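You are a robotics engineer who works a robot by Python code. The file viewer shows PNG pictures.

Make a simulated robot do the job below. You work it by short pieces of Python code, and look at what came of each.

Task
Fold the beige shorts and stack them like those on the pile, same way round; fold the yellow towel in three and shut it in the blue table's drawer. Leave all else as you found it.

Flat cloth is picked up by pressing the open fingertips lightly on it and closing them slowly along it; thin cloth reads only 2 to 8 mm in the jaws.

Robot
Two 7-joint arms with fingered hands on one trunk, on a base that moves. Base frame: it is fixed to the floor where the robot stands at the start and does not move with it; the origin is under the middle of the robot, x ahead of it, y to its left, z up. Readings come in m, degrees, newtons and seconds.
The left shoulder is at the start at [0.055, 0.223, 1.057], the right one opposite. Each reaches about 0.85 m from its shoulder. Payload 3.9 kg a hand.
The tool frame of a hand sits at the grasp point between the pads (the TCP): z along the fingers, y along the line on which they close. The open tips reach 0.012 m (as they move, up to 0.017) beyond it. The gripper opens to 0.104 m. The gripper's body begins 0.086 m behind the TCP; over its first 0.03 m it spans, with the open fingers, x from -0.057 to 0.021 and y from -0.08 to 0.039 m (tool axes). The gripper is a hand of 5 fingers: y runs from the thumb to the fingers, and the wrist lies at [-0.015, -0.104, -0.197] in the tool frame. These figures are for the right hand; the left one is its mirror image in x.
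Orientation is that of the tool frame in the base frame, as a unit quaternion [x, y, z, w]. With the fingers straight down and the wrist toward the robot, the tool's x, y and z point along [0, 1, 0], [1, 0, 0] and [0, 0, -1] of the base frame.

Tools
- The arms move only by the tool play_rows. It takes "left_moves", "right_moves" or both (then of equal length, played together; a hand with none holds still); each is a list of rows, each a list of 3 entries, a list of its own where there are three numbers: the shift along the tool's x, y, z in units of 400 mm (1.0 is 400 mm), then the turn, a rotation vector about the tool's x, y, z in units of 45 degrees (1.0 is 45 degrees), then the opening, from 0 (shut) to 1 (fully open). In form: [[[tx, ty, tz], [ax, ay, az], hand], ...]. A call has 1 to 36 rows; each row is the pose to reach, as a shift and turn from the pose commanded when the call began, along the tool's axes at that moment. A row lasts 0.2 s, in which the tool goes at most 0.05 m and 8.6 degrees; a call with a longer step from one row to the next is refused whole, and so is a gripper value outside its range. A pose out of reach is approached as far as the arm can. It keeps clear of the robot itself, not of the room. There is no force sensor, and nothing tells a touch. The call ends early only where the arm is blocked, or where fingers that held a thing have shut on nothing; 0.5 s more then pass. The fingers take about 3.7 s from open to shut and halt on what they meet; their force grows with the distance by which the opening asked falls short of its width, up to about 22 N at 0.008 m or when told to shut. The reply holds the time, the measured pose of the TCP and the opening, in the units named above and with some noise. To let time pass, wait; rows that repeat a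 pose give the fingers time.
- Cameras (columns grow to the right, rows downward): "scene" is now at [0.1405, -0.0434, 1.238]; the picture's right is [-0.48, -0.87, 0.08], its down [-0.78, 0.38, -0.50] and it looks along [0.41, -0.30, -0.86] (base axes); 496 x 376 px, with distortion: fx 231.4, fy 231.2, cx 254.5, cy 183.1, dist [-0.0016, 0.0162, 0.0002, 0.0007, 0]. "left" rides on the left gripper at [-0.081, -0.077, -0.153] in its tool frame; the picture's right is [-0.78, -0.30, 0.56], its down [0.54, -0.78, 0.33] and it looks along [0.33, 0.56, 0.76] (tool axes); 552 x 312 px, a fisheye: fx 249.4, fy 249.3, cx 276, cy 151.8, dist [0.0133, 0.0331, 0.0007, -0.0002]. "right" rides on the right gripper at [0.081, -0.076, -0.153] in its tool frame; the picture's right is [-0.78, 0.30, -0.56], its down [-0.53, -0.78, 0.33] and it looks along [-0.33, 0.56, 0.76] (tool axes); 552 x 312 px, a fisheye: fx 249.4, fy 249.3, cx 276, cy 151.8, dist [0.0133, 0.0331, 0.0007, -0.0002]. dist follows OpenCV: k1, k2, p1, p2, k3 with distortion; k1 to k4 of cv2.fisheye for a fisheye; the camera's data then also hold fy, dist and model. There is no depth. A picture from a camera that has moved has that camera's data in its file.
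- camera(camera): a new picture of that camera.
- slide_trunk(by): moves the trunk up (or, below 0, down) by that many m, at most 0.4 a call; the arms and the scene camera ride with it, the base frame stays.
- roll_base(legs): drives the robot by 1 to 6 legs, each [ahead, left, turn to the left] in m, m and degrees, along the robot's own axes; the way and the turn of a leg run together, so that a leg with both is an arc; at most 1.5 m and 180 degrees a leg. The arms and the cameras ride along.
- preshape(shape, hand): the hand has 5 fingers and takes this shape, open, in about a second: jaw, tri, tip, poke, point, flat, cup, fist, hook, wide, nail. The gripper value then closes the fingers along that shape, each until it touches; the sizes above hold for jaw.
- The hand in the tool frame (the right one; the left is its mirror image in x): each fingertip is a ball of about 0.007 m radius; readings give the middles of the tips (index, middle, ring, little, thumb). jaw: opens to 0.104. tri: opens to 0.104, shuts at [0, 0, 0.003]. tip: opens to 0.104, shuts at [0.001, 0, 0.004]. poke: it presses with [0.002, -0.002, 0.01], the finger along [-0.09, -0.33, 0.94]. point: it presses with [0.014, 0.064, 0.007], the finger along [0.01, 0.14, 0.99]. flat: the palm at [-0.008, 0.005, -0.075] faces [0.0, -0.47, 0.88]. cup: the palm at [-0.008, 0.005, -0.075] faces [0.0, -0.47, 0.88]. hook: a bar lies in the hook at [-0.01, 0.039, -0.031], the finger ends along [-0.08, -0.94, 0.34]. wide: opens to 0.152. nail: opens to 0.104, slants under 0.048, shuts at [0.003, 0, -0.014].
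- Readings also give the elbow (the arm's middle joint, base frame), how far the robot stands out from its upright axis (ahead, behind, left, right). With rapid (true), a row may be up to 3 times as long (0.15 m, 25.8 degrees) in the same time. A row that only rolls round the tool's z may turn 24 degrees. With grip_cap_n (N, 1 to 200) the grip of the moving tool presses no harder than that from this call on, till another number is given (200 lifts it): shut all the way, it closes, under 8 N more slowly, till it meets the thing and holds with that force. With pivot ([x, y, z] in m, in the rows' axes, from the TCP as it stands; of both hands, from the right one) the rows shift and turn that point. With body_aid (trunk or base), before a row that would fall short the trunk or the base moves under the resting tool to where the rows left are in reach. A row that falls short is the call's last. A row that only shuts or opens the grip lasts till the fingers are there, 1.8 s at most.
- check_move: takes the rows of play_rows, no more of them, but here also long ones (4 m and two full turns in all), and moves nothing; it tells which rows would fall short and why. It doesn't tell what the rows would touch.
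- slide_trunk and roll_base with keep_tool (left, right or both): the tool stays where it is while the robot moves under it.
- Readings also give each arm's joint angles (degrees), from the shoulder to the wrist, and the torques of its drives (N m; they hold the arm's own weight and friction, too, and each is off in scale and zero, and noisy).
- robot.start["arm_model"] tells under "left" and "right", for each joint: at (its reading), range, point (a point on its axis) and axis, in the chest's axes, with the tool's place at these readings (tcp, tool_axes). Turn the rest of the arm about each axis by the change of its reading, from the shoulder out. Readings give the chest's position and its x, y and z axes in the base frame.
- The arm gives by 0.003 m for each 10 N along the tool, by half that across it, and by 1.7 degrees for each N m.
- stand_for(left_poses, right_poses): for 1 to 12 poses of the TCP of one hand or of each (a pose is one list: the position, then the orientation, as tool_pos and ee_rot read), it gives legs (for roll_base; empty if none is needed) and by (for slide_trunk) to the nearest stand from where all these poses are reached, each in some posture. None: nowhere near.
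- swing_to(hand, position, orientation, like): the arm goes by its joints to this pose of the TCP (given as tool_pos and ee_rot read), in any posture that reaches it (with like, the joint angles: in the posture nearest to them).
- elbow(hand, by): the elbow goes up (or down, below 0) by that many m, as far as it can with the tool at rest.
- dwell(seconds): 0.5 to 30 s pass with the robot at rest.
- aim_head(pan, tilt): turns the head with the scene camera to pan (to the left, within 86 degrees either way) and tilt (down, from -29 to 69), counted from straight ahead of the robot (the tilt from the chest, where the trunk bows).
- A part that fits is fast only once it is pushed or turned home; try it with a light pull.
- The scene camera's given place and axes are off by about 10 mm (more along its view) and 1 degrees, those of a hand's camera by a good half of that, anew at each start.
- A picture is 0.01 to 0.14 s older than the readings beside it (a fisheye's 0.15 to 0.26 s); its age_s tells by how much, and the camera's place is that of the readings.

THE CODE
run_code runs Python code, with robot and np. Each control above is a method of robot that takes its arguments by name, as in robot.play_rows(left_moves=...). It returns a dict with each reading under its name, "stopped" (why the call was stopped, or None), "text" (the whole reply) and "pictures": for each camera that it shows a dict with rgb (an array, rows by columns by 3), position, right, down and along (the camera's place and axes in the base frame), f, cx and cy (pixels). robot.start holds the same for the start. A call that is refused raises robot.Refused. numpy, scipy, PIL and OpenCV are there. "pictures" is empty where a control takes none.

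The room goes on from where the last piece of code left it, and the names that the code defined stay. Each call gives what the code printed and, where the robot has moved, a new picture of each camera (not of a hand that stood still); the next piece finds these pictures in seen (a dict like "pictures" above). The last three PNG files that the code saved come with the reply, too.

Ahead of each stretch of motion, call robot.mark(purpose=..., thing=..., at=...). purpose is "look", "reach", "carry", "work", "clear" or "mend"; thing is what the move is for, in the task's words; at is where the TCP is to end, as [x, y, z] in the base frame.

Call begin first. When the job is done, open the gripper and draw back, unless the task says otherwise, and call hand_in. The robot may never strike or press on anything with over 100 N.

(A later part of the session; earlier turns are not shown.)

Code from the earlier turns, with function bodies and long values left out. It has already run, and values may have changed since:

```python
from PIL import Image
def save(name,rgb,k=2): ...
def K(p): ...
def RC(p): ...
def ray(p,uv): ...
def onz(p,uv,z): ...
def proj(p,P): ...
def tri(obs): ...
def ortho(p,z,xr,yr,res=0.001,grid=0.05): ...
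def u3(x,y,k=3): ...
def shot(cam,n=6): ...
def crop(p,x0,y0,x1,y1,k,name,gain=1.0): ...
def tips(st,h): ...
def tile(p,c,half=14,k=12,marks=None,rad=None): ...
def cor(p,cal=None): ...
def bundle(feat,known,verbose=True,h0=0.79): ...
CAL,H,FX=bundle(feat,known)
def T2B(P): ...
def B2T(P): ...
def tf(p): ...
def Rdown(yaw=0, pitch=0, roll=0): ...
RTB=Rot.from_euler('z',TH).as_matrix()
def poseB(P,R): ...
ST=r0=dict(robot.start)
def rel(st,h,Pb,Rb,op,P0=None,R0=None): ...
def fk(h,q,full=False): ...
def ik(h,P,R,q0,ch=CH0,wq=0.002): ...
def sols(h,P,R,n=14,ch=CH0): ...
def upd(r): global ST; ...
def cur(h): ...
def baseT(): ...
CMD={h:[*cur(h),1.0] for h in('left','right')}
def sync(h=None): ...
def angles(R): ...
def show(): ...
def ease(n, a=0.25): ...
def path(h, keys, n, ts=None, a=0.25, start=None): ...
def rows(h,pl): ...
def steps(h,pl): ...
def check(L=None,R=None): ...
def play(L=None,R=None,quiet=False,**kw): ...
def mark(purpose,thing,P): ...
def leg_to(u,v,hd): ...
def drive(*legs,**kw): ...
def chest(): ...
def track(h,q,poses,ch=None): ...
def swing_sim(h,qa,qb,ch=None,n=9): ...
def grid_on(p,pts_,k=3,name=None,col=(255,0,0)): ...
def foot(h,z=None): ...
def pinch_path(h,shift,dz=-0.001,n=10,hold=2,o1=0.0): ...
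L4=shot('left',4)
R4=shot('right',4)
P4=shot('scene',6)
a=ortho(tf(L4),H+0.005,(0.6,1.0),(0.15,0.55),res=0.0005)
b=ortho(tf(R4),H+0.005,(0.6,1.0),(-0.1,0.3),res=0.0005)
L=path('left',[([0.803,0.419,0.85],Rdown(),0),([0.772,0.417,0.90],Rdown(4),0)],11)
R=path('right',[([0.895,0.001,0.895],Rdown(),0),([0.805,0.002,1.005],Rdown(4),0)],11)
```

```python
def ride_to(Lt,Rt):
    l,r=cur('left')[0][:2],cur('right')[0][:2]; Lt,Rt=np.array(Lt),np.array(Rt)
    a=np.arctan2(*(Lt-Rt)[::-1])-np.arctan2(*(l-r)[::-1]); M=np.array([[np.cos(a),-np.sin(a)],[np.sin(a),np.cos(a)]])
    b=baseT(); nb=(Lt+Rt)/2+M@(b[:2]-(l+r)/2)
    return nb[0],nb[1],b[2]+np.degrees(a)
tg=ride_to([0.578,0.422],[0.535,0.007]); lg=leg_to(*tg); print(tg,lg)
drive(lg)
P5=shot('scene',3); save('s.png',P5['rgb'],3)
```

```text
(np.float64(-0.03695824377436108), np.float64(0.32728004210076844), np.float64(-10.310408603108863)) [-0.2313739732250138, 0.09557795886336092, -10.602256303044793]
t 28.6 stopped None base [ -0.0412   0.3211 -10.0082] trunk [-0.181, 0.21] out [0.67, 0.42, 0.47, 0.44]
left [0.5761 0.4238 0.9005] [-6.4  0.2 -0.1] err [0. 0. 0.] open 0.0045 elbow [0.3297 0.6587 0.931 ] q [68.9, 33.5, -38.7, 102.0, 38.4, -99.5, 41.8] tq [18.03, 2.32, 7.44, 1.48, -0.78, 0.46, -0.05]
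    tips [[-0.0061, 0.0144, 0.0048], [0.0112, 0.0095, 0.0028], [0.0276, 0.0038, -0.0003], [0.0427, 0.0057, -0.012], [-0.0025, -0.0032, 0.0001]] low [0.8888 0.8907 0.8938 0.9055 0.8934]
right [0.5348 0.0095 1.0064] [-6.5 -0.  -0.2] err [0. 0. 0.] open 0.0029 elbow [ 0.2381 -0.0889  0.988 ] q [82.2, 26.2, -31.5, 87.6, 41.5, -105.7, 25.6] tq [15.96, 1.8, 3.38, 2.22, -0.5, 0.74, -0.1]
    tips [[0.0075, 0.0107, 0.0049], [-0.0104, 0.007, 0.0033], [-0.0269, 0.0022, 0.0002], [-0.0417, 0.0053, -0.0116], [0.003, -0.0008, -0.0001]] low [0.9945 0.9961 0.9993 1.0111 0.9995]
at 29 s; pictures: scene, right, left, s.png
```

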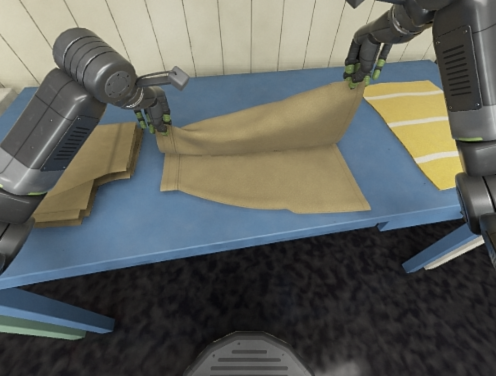

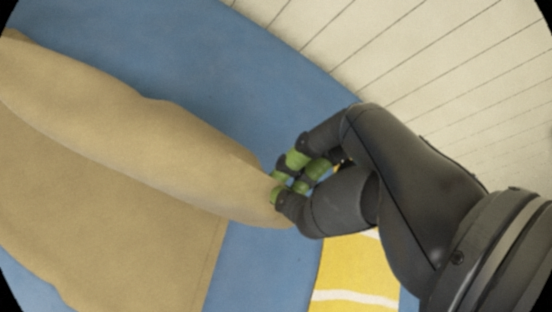

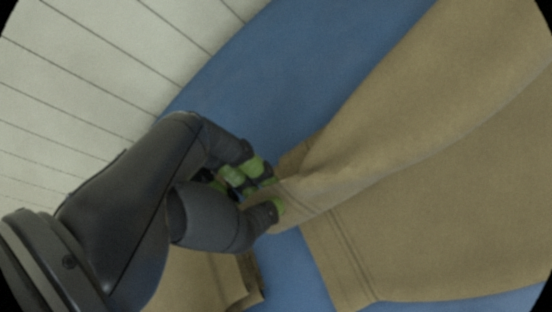

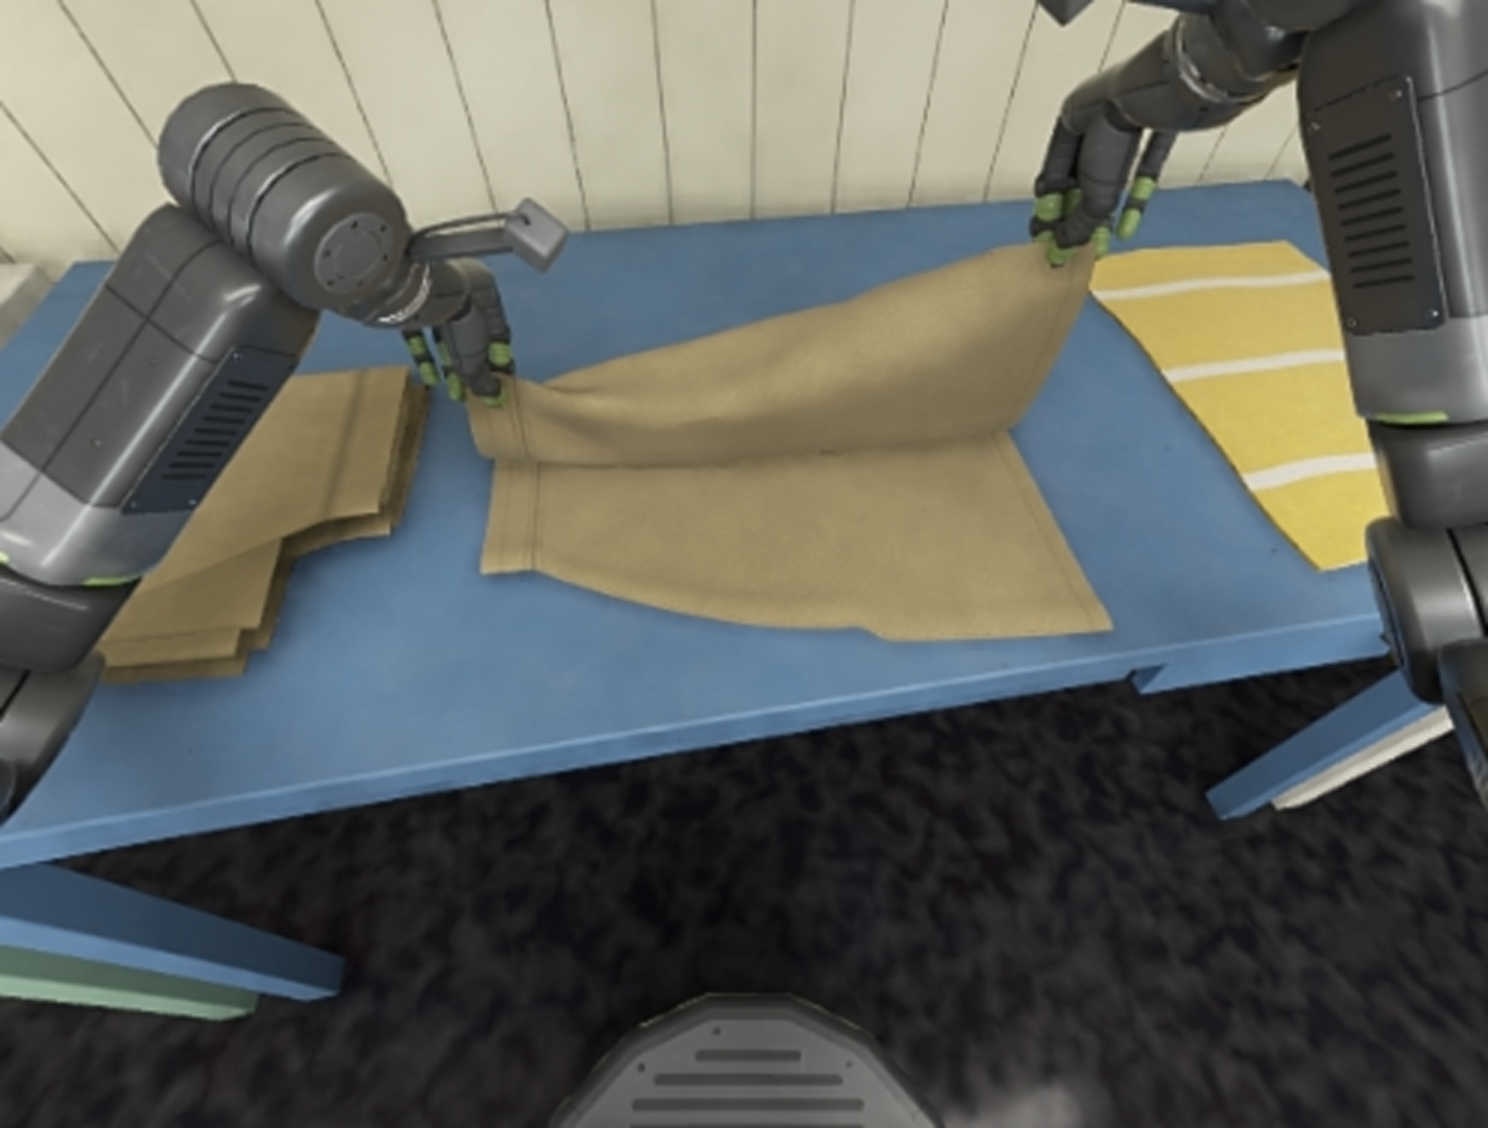

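```python
Image.fromarray(ortho(tf(P5),H+0.005,(0.28,0.8),(-0.25,0.85),res=0.0008)).save('o1.png')
def simarm(h,pl):
    ch=chest(); q=np.array(ST[h+'_joint angles'],float)
    tr=track(h,q,[(T2B(P),RTB@R) for P,R,o in pl],ch)
    for q,e,a,el in [tr[len(tr)//2],tr[-1]]: print('  ',h,np.round(q),round(e,4),round(a,1),'elbow',B2T(el))
for pl_,pr_ in ((35,10),(35,20),(35,30)):
    L=path('left',[([0.55,0.425,0.865],Rdown(0,pl_*.6),0),([0.528,0.428,0.83],Rdown(0,pl_),0)],11)
    R=path('right',[([0.44,0.009,0.92],Rdown(0,pr_*.6),0),([0.392,0.009,0.83],Rdown(0,pr_),0)],11)
    check(L,R); simarm('right',R)
simarm('left',L)
```

```text
check: ['every row is in reach'] [[0.011, 4.274], [0.027, 1.716]]
   right [ 57.  40. -23. 118.  45. -99.  29.] 0.0 0.0 elbow [ 0.1428 -0.1379  0.9004]
   right [ 31.  47. -17. 131.  36. -83.  32.] 0.0 0.0 elbow [ 0.0374 -0.1521  0.8536]
check: ['every row is in reach'] [[0.011, 4.274], [0.026, 2.654]]
   right [ 53.  41. -21. 122.  42. -93.  30.] 0.0 0.0 elbow [ 0.124  -0.1431  0.8899]
   right [ 20.  47. -13. 135.  28. -71.  32.] 0.0 0.0 elbow [-0.0028 -0.1482  0.8414]
check: ['every row is in reach'] [[0.011, 4.274], [0.026, 3.715]]
   right [ 48.  43. -19. 126.  39. -87.  30.] 0.0 0.0 elbow [ 0.1047 -0.1466  0.8795]
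   right [  9.  45.  -8. 137.  18. -58.  33.] 0.0 0.0 elbow [-0.0431 -0.1326  0.825 ]
   left [ 54.  39. -44. 121.  12. -91.  58.] 0.0 0.0 elbow [0.2828 0.694  0.8813]
   left [ 42.  43. -50. 127. -13. -81.  68.] 0.0 0.0 elbow [0.2345 0.7198 0.8527]
at 29 s; pictures: scene, o1.png
```

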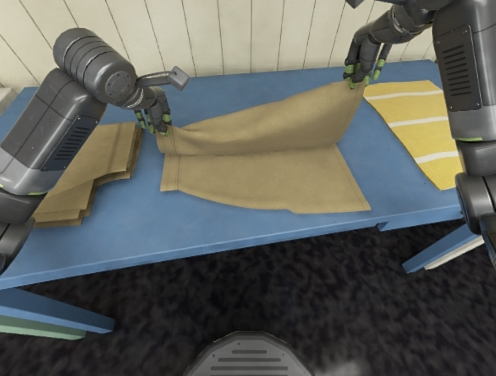

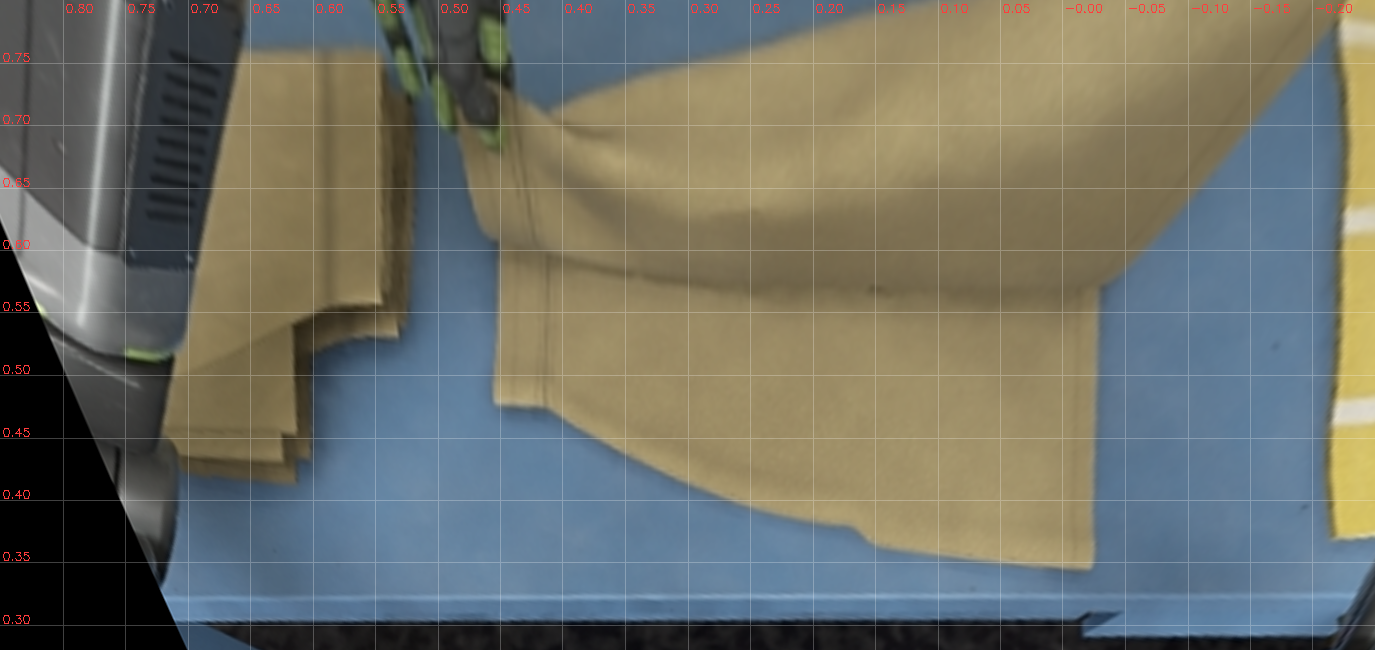

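```python
L=path('left',[([0.55,0.425,0.868],Rdown(-2,20),0),([0.529,0.427,0.83],Rdown(0,33),0)],11)
R=path('right',[([0.44,0.009,0.92],Rdown(-2,20),0),([0.391,0.009,0.83],Rdown(0,32),0)],11)
if check(L,R): play(L,R)
P6=shot('scene',4); save('s.png',P6['rgb'],3)
Image.fromarray(ortho(tf(P6),H+0.01,(0.28,0.8),(-0.25,0.65),res=0.0006)).save('o1.png')
```

```text
check: ['every row is in reach'] [[0.011, 4.093], [0.027, 3.957]]
t 32.3 stopped None base [ -0.0412   0.3211 -10.0082] trunk [-0.181, 0.21] out [0.57, 0.42, 0.51, 0.54]
left [0.5292 0.4266 0.8298] [-0.1 32.7  0.2] err [ 0.2 -0.4 -0.2] open 0.0042 elbow [0.2346 0.7135 0.851 ] q [41.5, 41.9, -47.9, 126.9, -9.9, -81.9, 65.8] tq [12.81, 5.53, 7.66, 2.29, -1.54, 0.22, -0.04]
    tips [[-0.0061, 0.0144, 0.0048], [0.0112, 0.0095, 0.0028], [0.0276, 0.0038, -0.0003], [0.0427, 0.0057, -0.012], [-0.0027, -0.0021, -0.0006]] low [0.8265 0.8256 0.8252 0.8361 0.8222]
right [0.3906 0.0088 0.8299] [ 0.  31.9  0.2] err [-0.4 -0.2 -0.1] open 0.0027 elbow [-0.0496 -0.1435  0.834 ] q [8.1, 47.5, -9.7, 137.0, 14.5, -54.5, 36.9] tq [5.73, 8.28, 3.93, 3.8, -0.68, 0.6, -0.1]
    tips [[0.0075, 0.0107, 0.0049], [-0.0104, 0.007, 0.0033], [-0.0269, 0.0022, 0.0002], [-0.0417, 0.0053, -0.0116], [0.003, -0.0008, -0.0001]] low [0.8244 0.8238 0.8238 0.8355 0.8226]
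at 32 s; pictures: scene, right, left, s.png, o1.png
```

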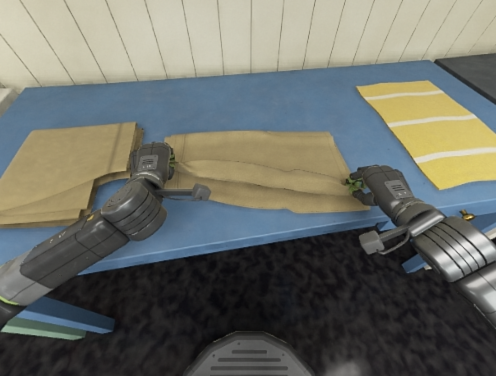

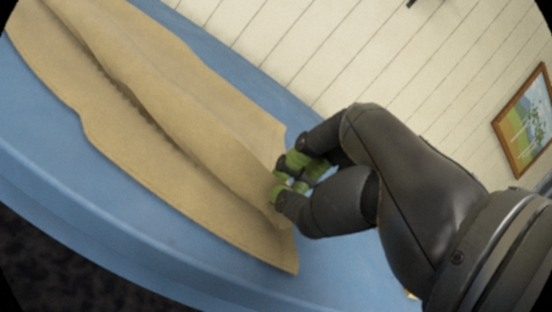

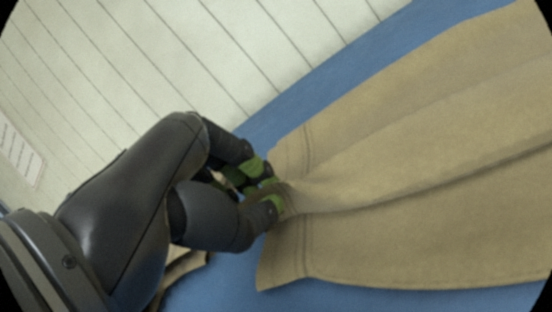

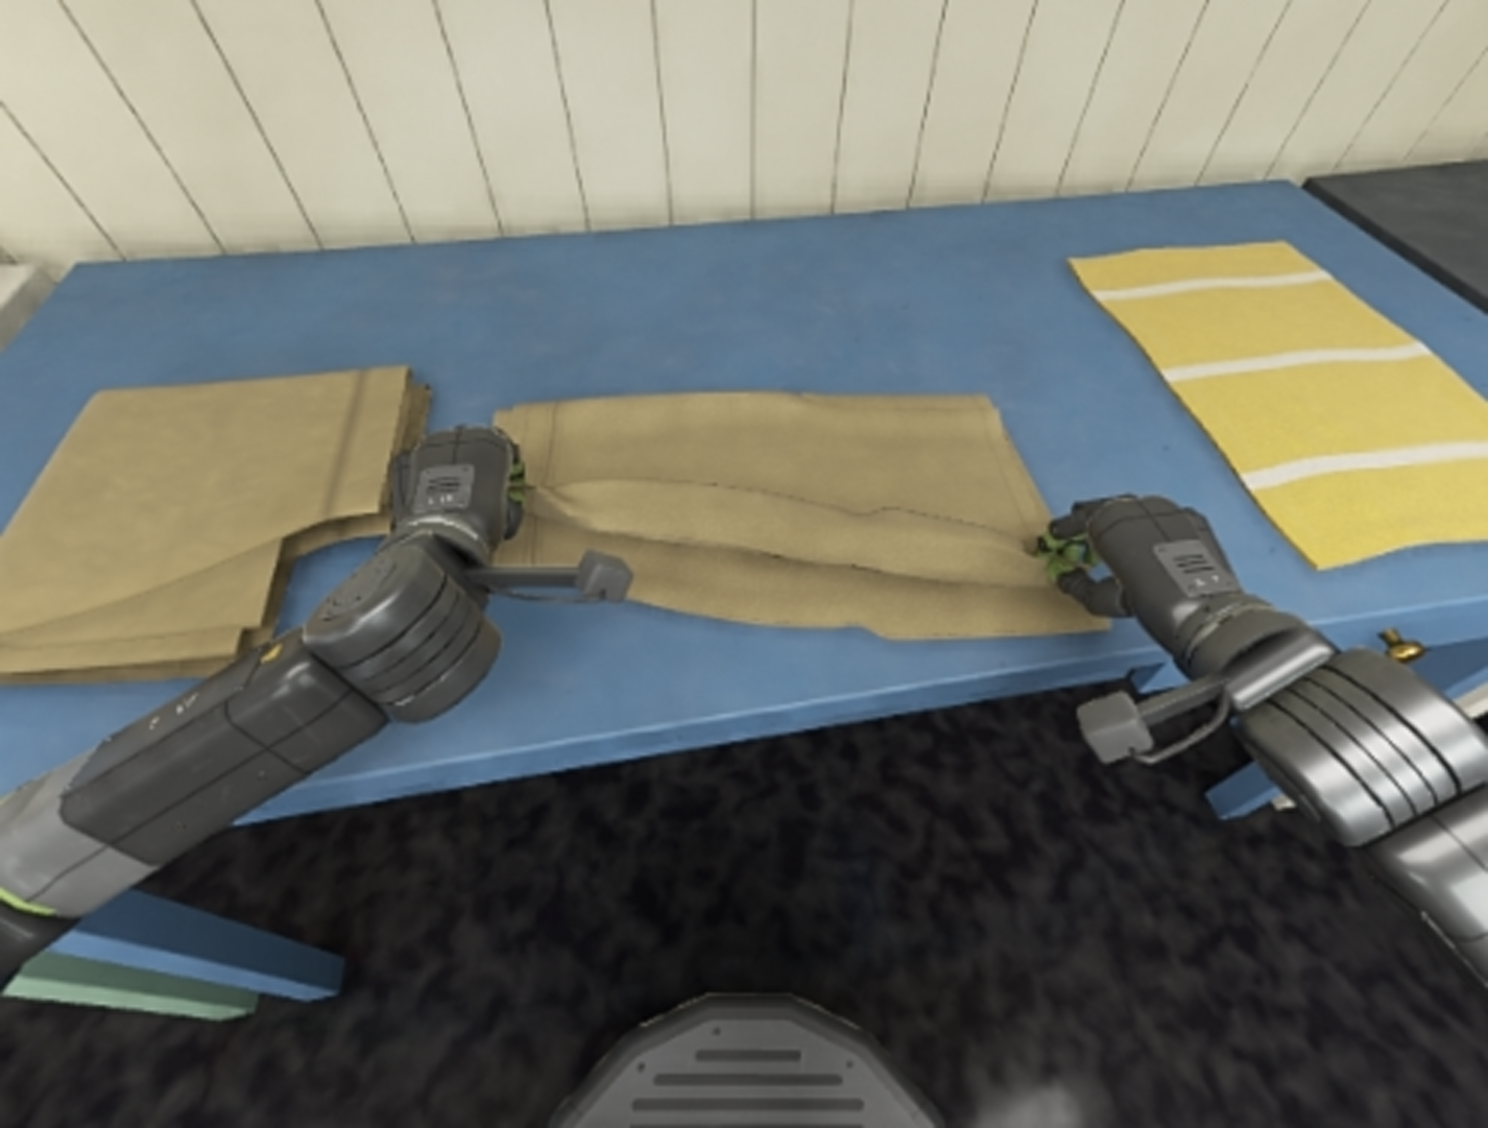

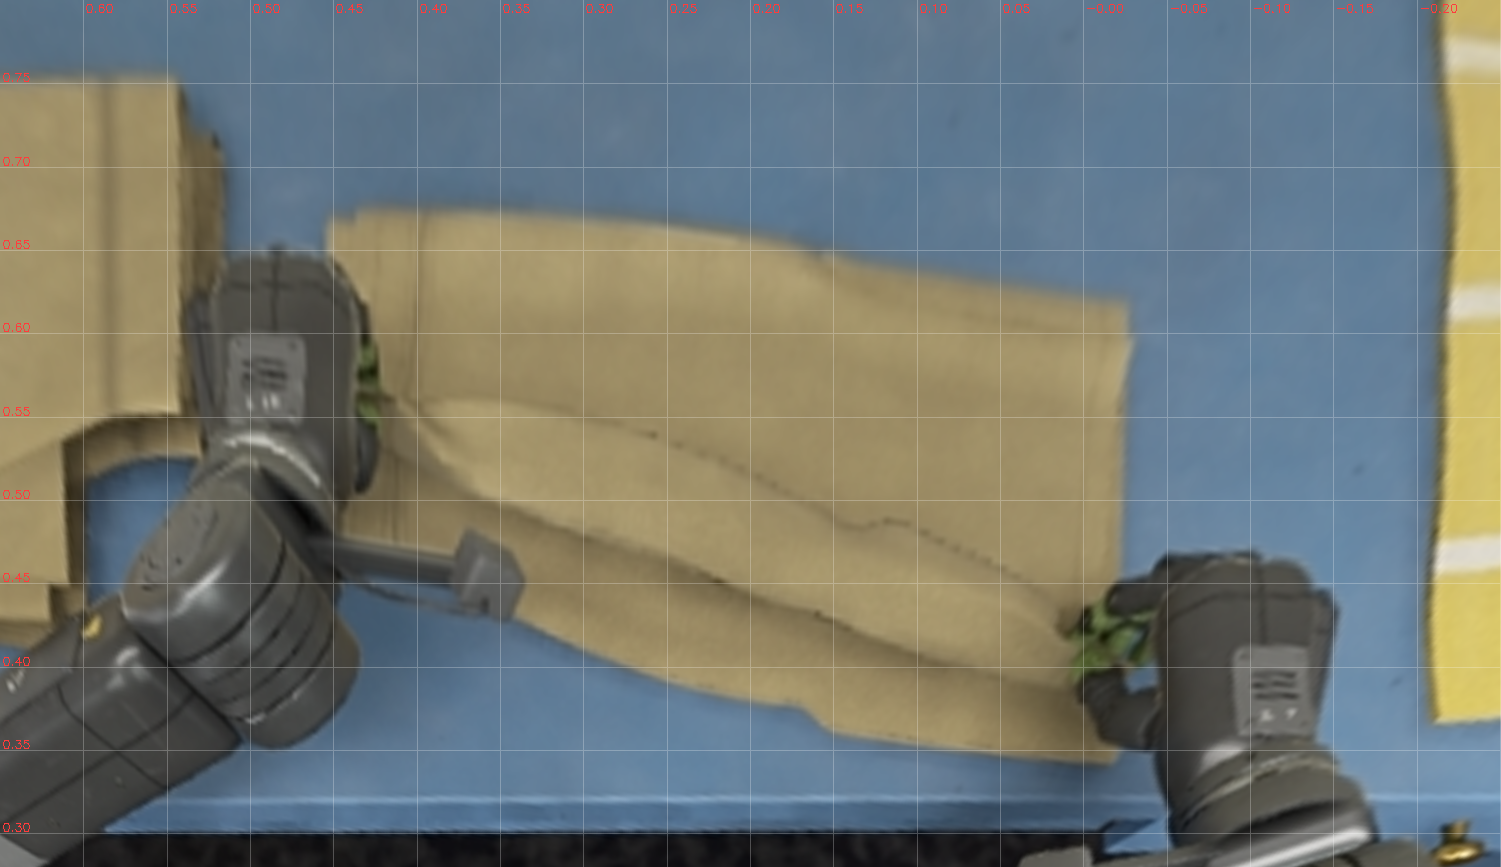

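```python
mark('clear','beige shorts',[0.385,0.009,0.832])
L=path('left',[([0.523,0.427,0.831],Rdown(0,25),0.3)],6)
R=path('right',[([0.385,0.009,0.831],Rdown(0,25),0.3)],6)
play(L,R)
P6=shot('scene',4)
Image.fromarray(ortho(tf(P6),H+0.01,(0.28,0.8),(-0.25,0.65),res=0.0006)).save('o1.png')
save('l.png',shot('left',3)['rgb'],2);save('r.png',shot('right',3)['rgb'],2)
```

```text
t 34.0 stopped None base [ -0.0412   0.3211 -10.0082] trunk [-0.181, 0.21] out [0.58, 0.42, 0.51, 0.55]
left [0.5235 0.4273 0.8309] [-0.1 24.9  0.2] err [ 0.5  0.3 -0.1] open 0.031 elbow [0.2492 0.7101 0.861 ] q [45.5, 41.6, -46.2, 126.7, 1.5, -87.3, 62.7] tq [13.75, 3.53, 7.33, 2.71, -1.21, 0.4, 0.0]
    tips [[-0.0069, 0.0211, 0.0046], [0.0107, 0.0232, 0.0038], [0.0264, 0.0221, 0.0001], [0.0432, 0.0248, -0.0114], [0.0009, -0.0231, 0.0031]] low [0.8286 0.8303 0.8332 0.8448 0.8114]
right [0.385  0.0082 0.8308] [-0.2 25.3  0.2] err [ 0.  -0.8 -0.2] open 0.0275 elbow [-0.0299 -0.1563  0.847 ] q [14.2, 50.0, -11.6, 137.3, 22.2, -63.2, 36.7] tq [6.38, 7.7, 3.65, 3.56, -0.59, 0.77, -0.11]
    tips [[0.0067, 0.0226, 0.0045], [-0.0113, 0.023, 0.0037], [-0.0272, 0.0236, -0.0001], [-0.0424, 0.0246, -0.0125], [-0.0002, -0.0231, 0.0025]] low [0.8294 0.8302 0.8339 0.8455 0.8117]
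at 34 s; pictures: scene, right, left, o1.png, l.png, r.png
```

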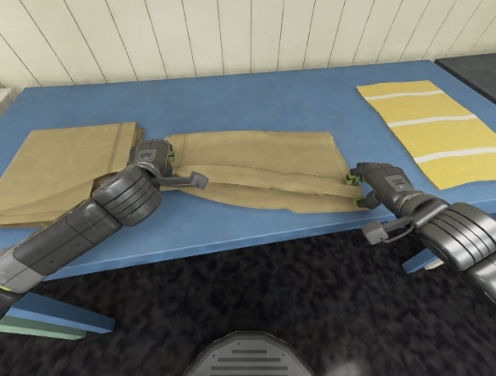

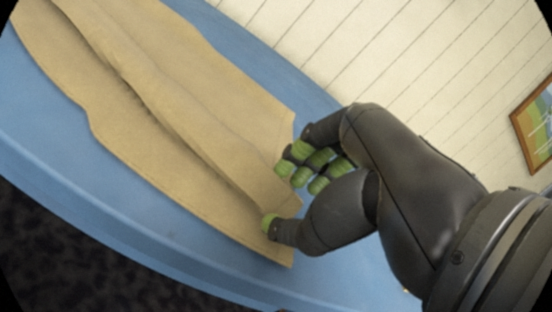

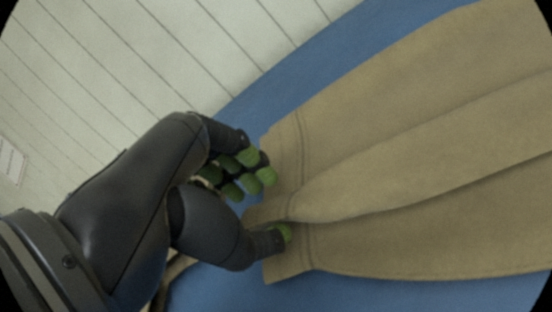

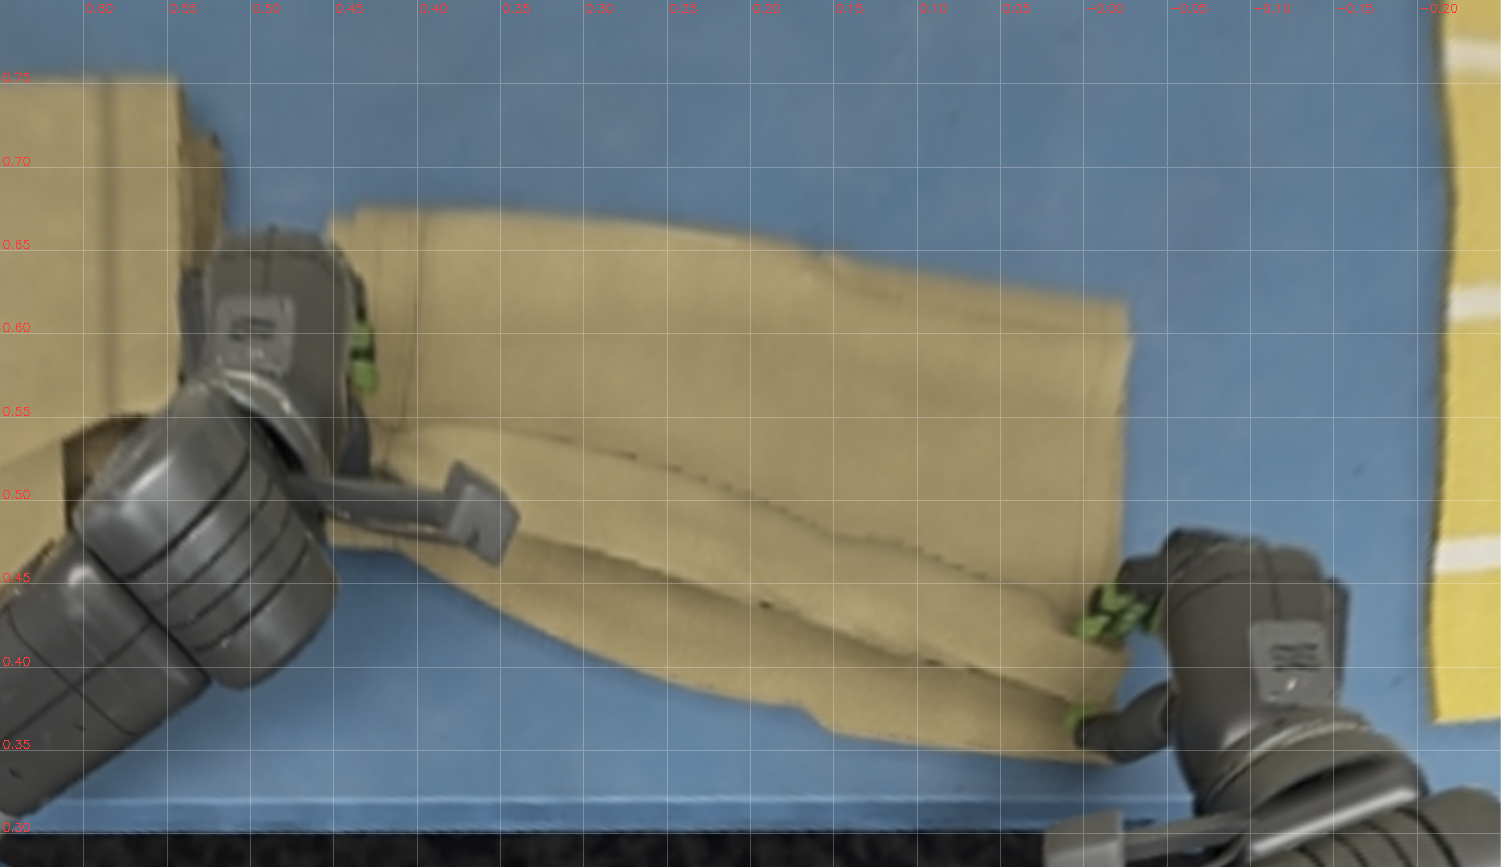

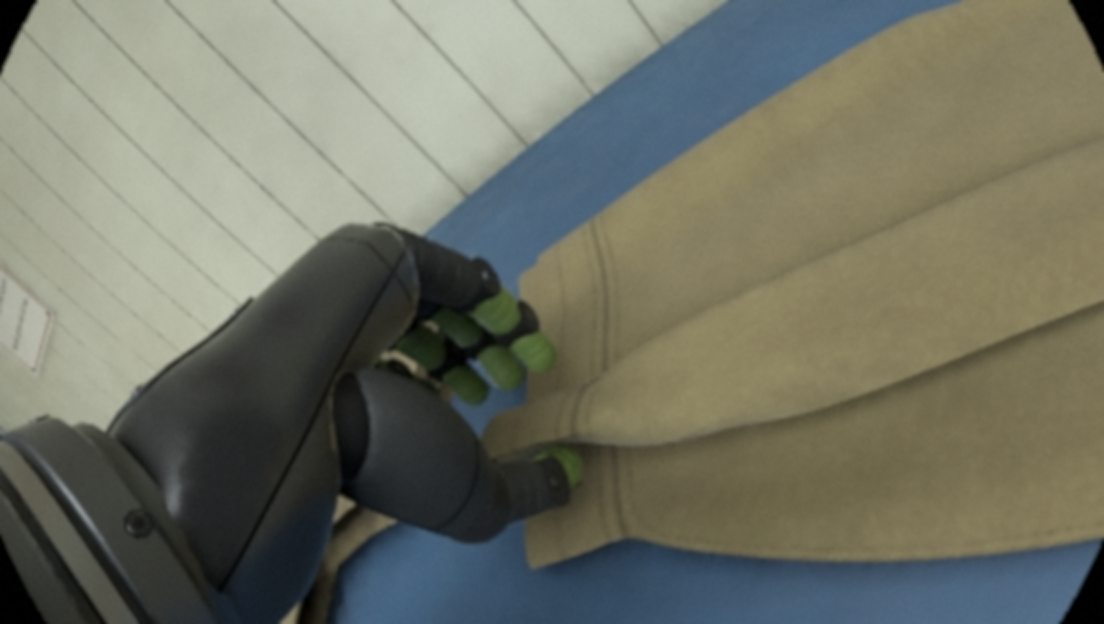

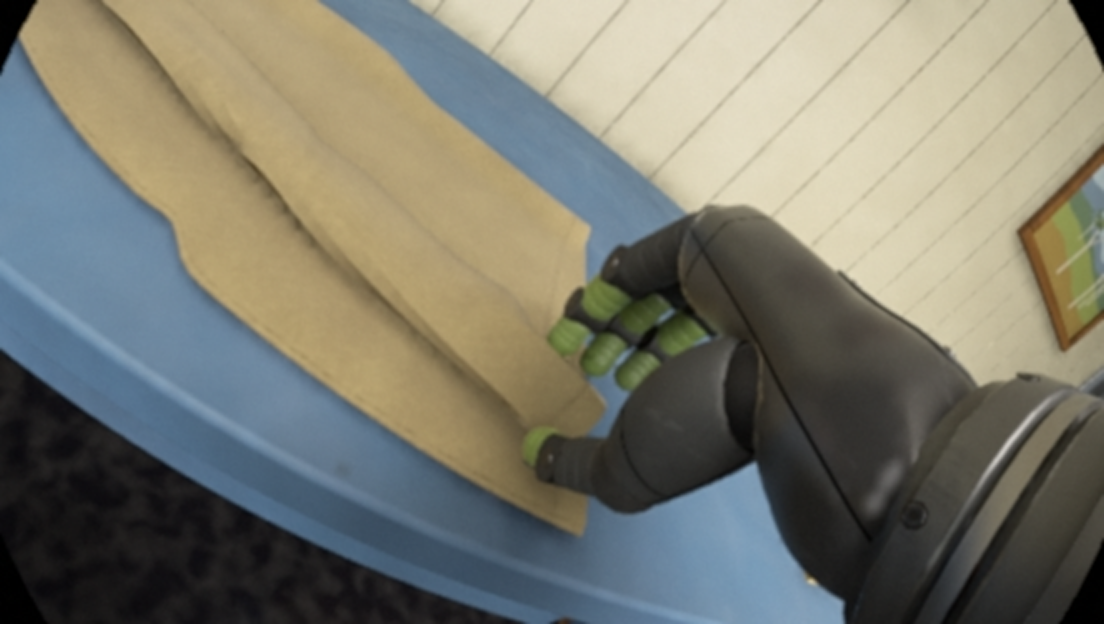

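```python
L6=shot('left',10);R6=shot('right',10);P6=shot('scene',10)
crop(L6,200,60,552,312,4,'l.png',1.8);crop(R6,30,0,340,290,4,'r.png',1.8);crop(P6,150,120,390,225,6,'s.png',1.8)
```

```text
at 34 s; pictures: l.png, r.png, s.png
```

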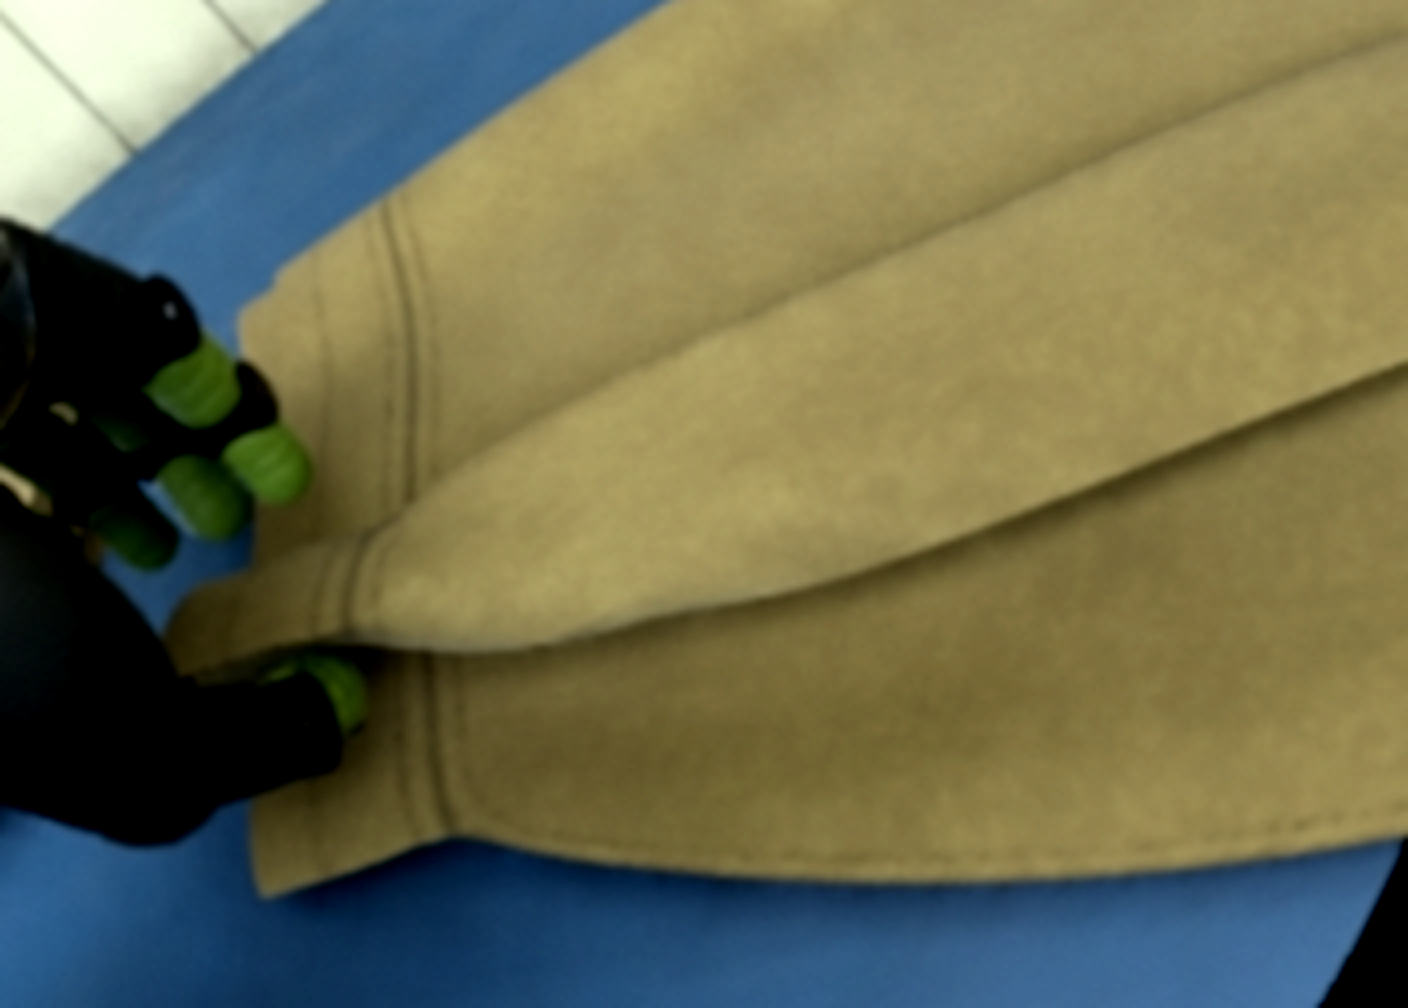

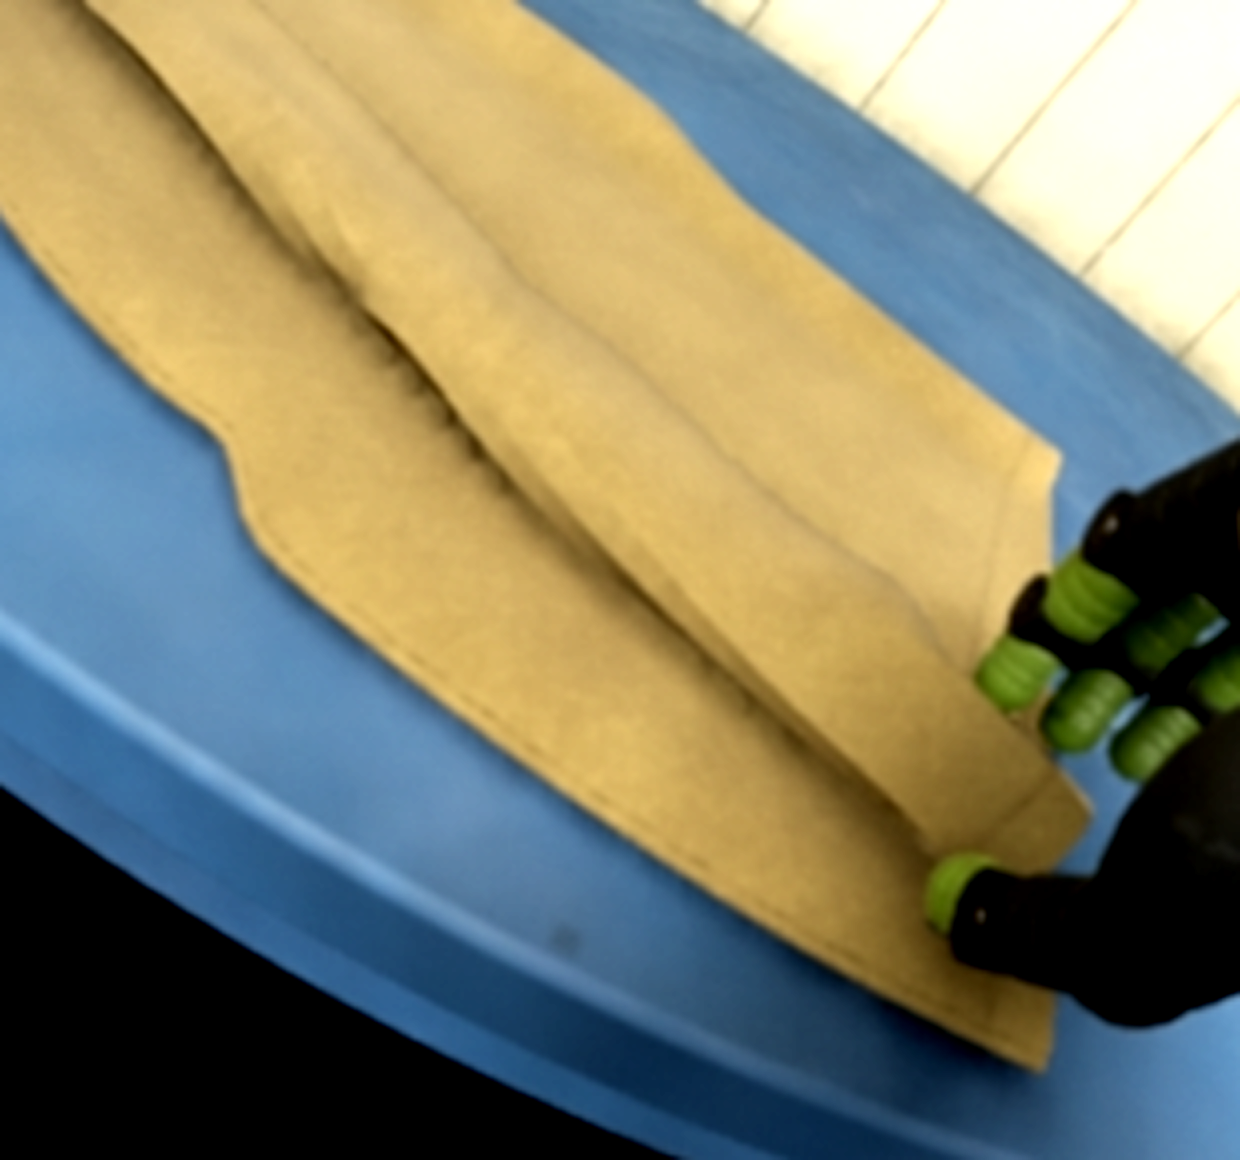

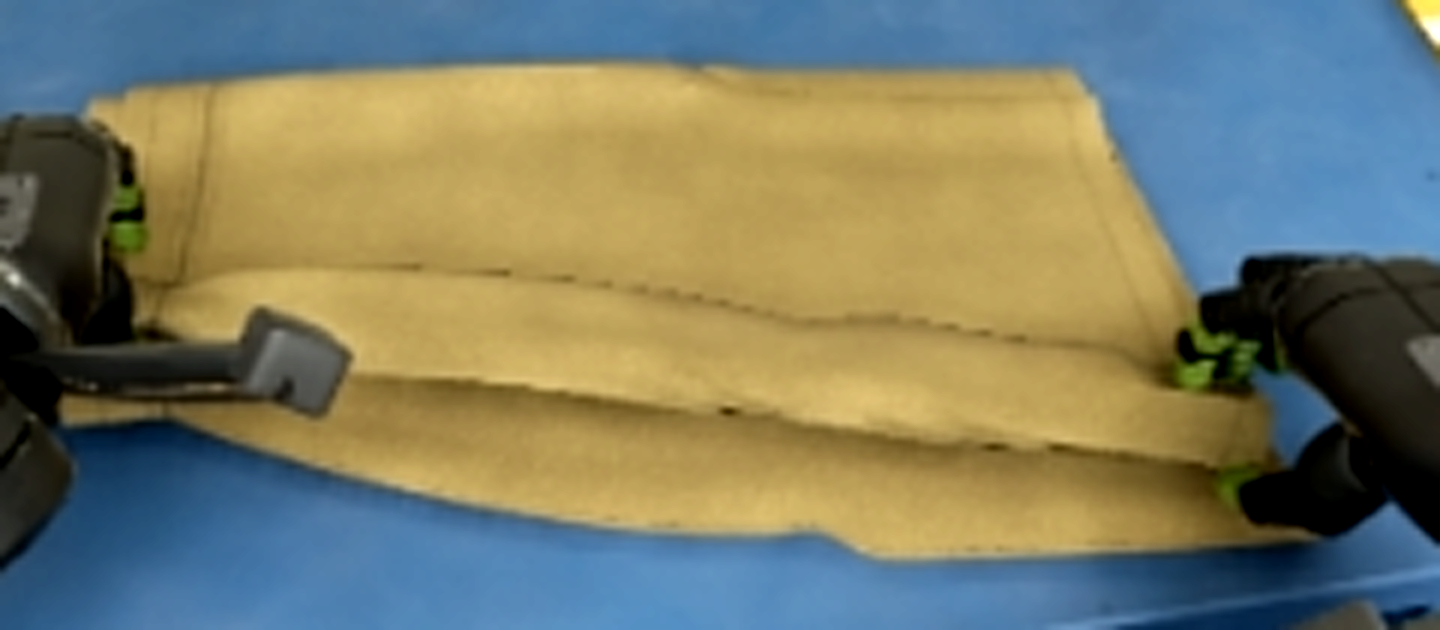

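```python
def uc(x,y,x0,y0,k): return [x0+(x+.5)/k-.5,y0+(y+.5)/k-.5]
tP,tL,tR=tf(P6),tf(L6),tf(R6)
S=lambda x,y:uc(x,y,150,120,6); Rr_=lambda x,y:uc(x,y,30,0,4); Ll_=lambda x,y:uc(x,y,200,60,4)
print('lip corner R',tri([(tP,S(1268,398)),(tR,Rr_(1092,812))]))
print('flap notch',tri([(tP,S(812,322)),(tR,Rr_(520,283))]))
print('flap knee',tri([(tP,S(1120,350)),(tR,Rr_(895,580))]))
print('hem far corner',tri([(tP,S(1075,70)),(tR,Rr_(1062,455))]))
print('bottom notch',tri([(tP,S(818,528)),(tR,Rr_(222,440))]))
print('bottom notch2',tri([(tP,S(872,556)),(tR,Rr_(255,545))]))
print('waist line on flap',tri([(tP,S(165,288)),(tL,Ll_(375,530))]))
print('waist line fold',tri([(tP,S(212,84)),(tL,Ll_(385,200))]))
print('waist line near',tri([(tP,S(165,415)),(tL,Ll_(452,835))]))
print('waist corner near',tri([(tP,S(62,425)),(tL,Ll_(265,897))]))
for z in (0.812,0.82): print(z,onz(tP,[S(400,268),S(600,280),S(812,322),S(1000,337),S(400,380),S(600,395),S(812,425),S(1000,447)],z))
print(B2T(tips(ST,'left')),B2T(tips(ST,'right')))
```

```text
lip corner R (array([ 0.3965, -0.0158,  0.8276]), [0.00010270654231159018, 0.00010270654231165892])
flap notch (array([0.4684, 0.1503, 0.8189]), [0.002184428935712506, 0.0021844289357125296])
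flap knee (array([0.4216, 0.0408, 0.8357]), [0.0029673424243503907, 0.0029673424243503426])
hem far corner (array([ 0.6195, -0.0299,  0.8089]), [0.0013323848492736506, 0.0013323848492736191])
bottom notch (array([0.3803, 0.1683, 0.805 ]), [0.00036919919321449016, 0.00036919919321444375])
bottom notch2 (array([0.3674, 0.1499, 0.8011]), [6.227440265999472e-05, 6.227440265979205e-05])
waist line on flap (array([0.5313, 0.4115, 0.8217]), [0.001131384546615091, 0.0011313845466152774])
waist line fold (array([0.6585, 0.3936, 0.8216]), [0.00014505999322356238, 0.00014505999322354246])
waist line near (array([0.4743, 0.4138, 0.8059]), [0.0008826666980048725, 0.0008826666980046496])
waist corner near (array([0.4768, 0.4545, 0.8049]), [0.0007056215208877079, 0.0007056215208876689])
0.812 [[0.5348 0.315  0.812 ]
 [0.5141 0.2306 0.812 ]
 [0.4762 0.1461 0.812 ]
 [0.4554 0.07   0.812 ]
 [0.4731 0.3197 0.812 ]
 [0.4523 0.2409 0.812 ]
 [0.4238 0.16   0.812 ]
 [0.4012 0.0893 0.812 ]]
0.82 [[0.5273 0.3147 0.82  ]
 [0.5069 0.2318 0.82  ]
 [0.4697 0.1488 0.82  ]
 [0.4493 0.0741 0.82  ]
 [0.4666 0.3193 0.82  ]
 [0.4463 0.2419 0.82  ]
 [0.4182 0.1625 0.82  ]
 [0.3961 0.093  0.82  ]]
[[0.5446 0.4204 0.8356]
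 [0.5462 0.438  0.8373]
 [0.5436 0.4537 0.8402]
 [0.5412 0.4705 0.8518]
 [0.5039 0.4283 0.8184]] [[ 0.4074  0.0149  0.8364]
 [ 0.4074 -0.0031  0.8372]
 [ 0.4063 -0.019   0.8409]
 [ 0.4019 -0.0342  0.8525]
 [ 0.3652  0.0081  0.8187]]
at 34 s; pictures: none, as the robot has not moved
```

```python
mark('work','beige shorts',[0.335,0.02,0.86])
L=path('left',[([0.517,0.420,0.825],Rdown(0,5),0.38),([0.475,0.405,0.826],Rdown(0,0),0.48),([0.445,0.395,0.835],Rdown(0,0),0.55),([0.445,0.39,0.875],Rdown(0,0),0.55)],12)
R=path('right',[([0.382,0.012,0.825],Rdown(0,5),0.38),([0.345,0.022,0.826],Rdown(0,0),0.48),([0.325,0.03,0.835],Rdown(0,-5),0.55),([0.335,0.035,0.875],Rdown(0,-5),0.55)],12)
simarm('right',R);simarm('left',L)
if check(L,R):
    play(L,R)
    P7=shot('scene',4)
    Image.fromarray(ortho(tf(P7),H+0.01,(0.28,0.8),(-0.25,0.65),res=0.0006)).save('o1.png')
```

```text
right [ 35.  49. -20. 135.  44. -94.  37.] 0.0 0.0 elbow [ 0.0432 -0.1619  0.868 ]
   right [  48.   45.  -22.  134.   53. -108.   40.] 0.0 0.0 elbow [ 0.0958 -0.1551  0.8857]
   left [  54.   34.  -42.  122.   27. -107.   59.] 0.0 0.0 elbow [0.2872 0.6679 0.8685]
   left [  67.   35.  -50.  127.   38. -114.   71.] 0.0 0.0 elbow [0.3219 0.6677 0.9221]
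check: ['every row is in reach'] [[0.022, 6.239], [0.017, 6.445]]
t 36.9 stopped None base [ -0.0412   0.3211 -10.0082] trunk [-0.181, 0.21] out [0.53, 0.42, 0.48, 0.55]
left [0.4454 0.3901 0.8747] [ 0.1 -0.2  0.1] err [ 0.4  0.1 -0.3] open 0.0555 elbow [0.3204 0.667  0.921 ] q [66.6, 35.3, -49.5, 127.6, 38.2, -114.4, 70.3] tq [15.28, 1.28, 7.43, 1.08, -0.84, 0.27, -0.04]
    tips [[-0.0058, 0.0354, 0.0043], [0.0116, 0.0363, 0.0031], [0.0275, 0.0364, 0.0002], [0.0429, 0.0378, -0.012], [-0.0006, -0.0356, 0.0033]] low [0.8632 0.8645 0.8674 0.8796 0.8645]
right [0.3356 0.034  0.8744] [-0.2 -5.2  0.3] err [ 0.6 -1.  -0.6] open 0.0565 elbow [ 0.0877 -0.1804  0.919 ] q [53.0, 51.9, -29.5, 134.1, 57.2, -102.1, 45.3] tq [9.86, 5.13, 4.39, 1.44, -0.33, 0.42, 0.01]
    tips [[0.0056, 0.0345, 0.0052], [-0.0115, 0.0348, 0.0034], [-0.0281, 0.0363, 0.0013], [-0.0433, 0.0385, -0.0118], [-0.0005, -0.0373, 0.0031]] low [0.8591 0.8608 0.8627 0.8755 0.8677]
at 37 s; pictures: scene, right, left, o1.png
```

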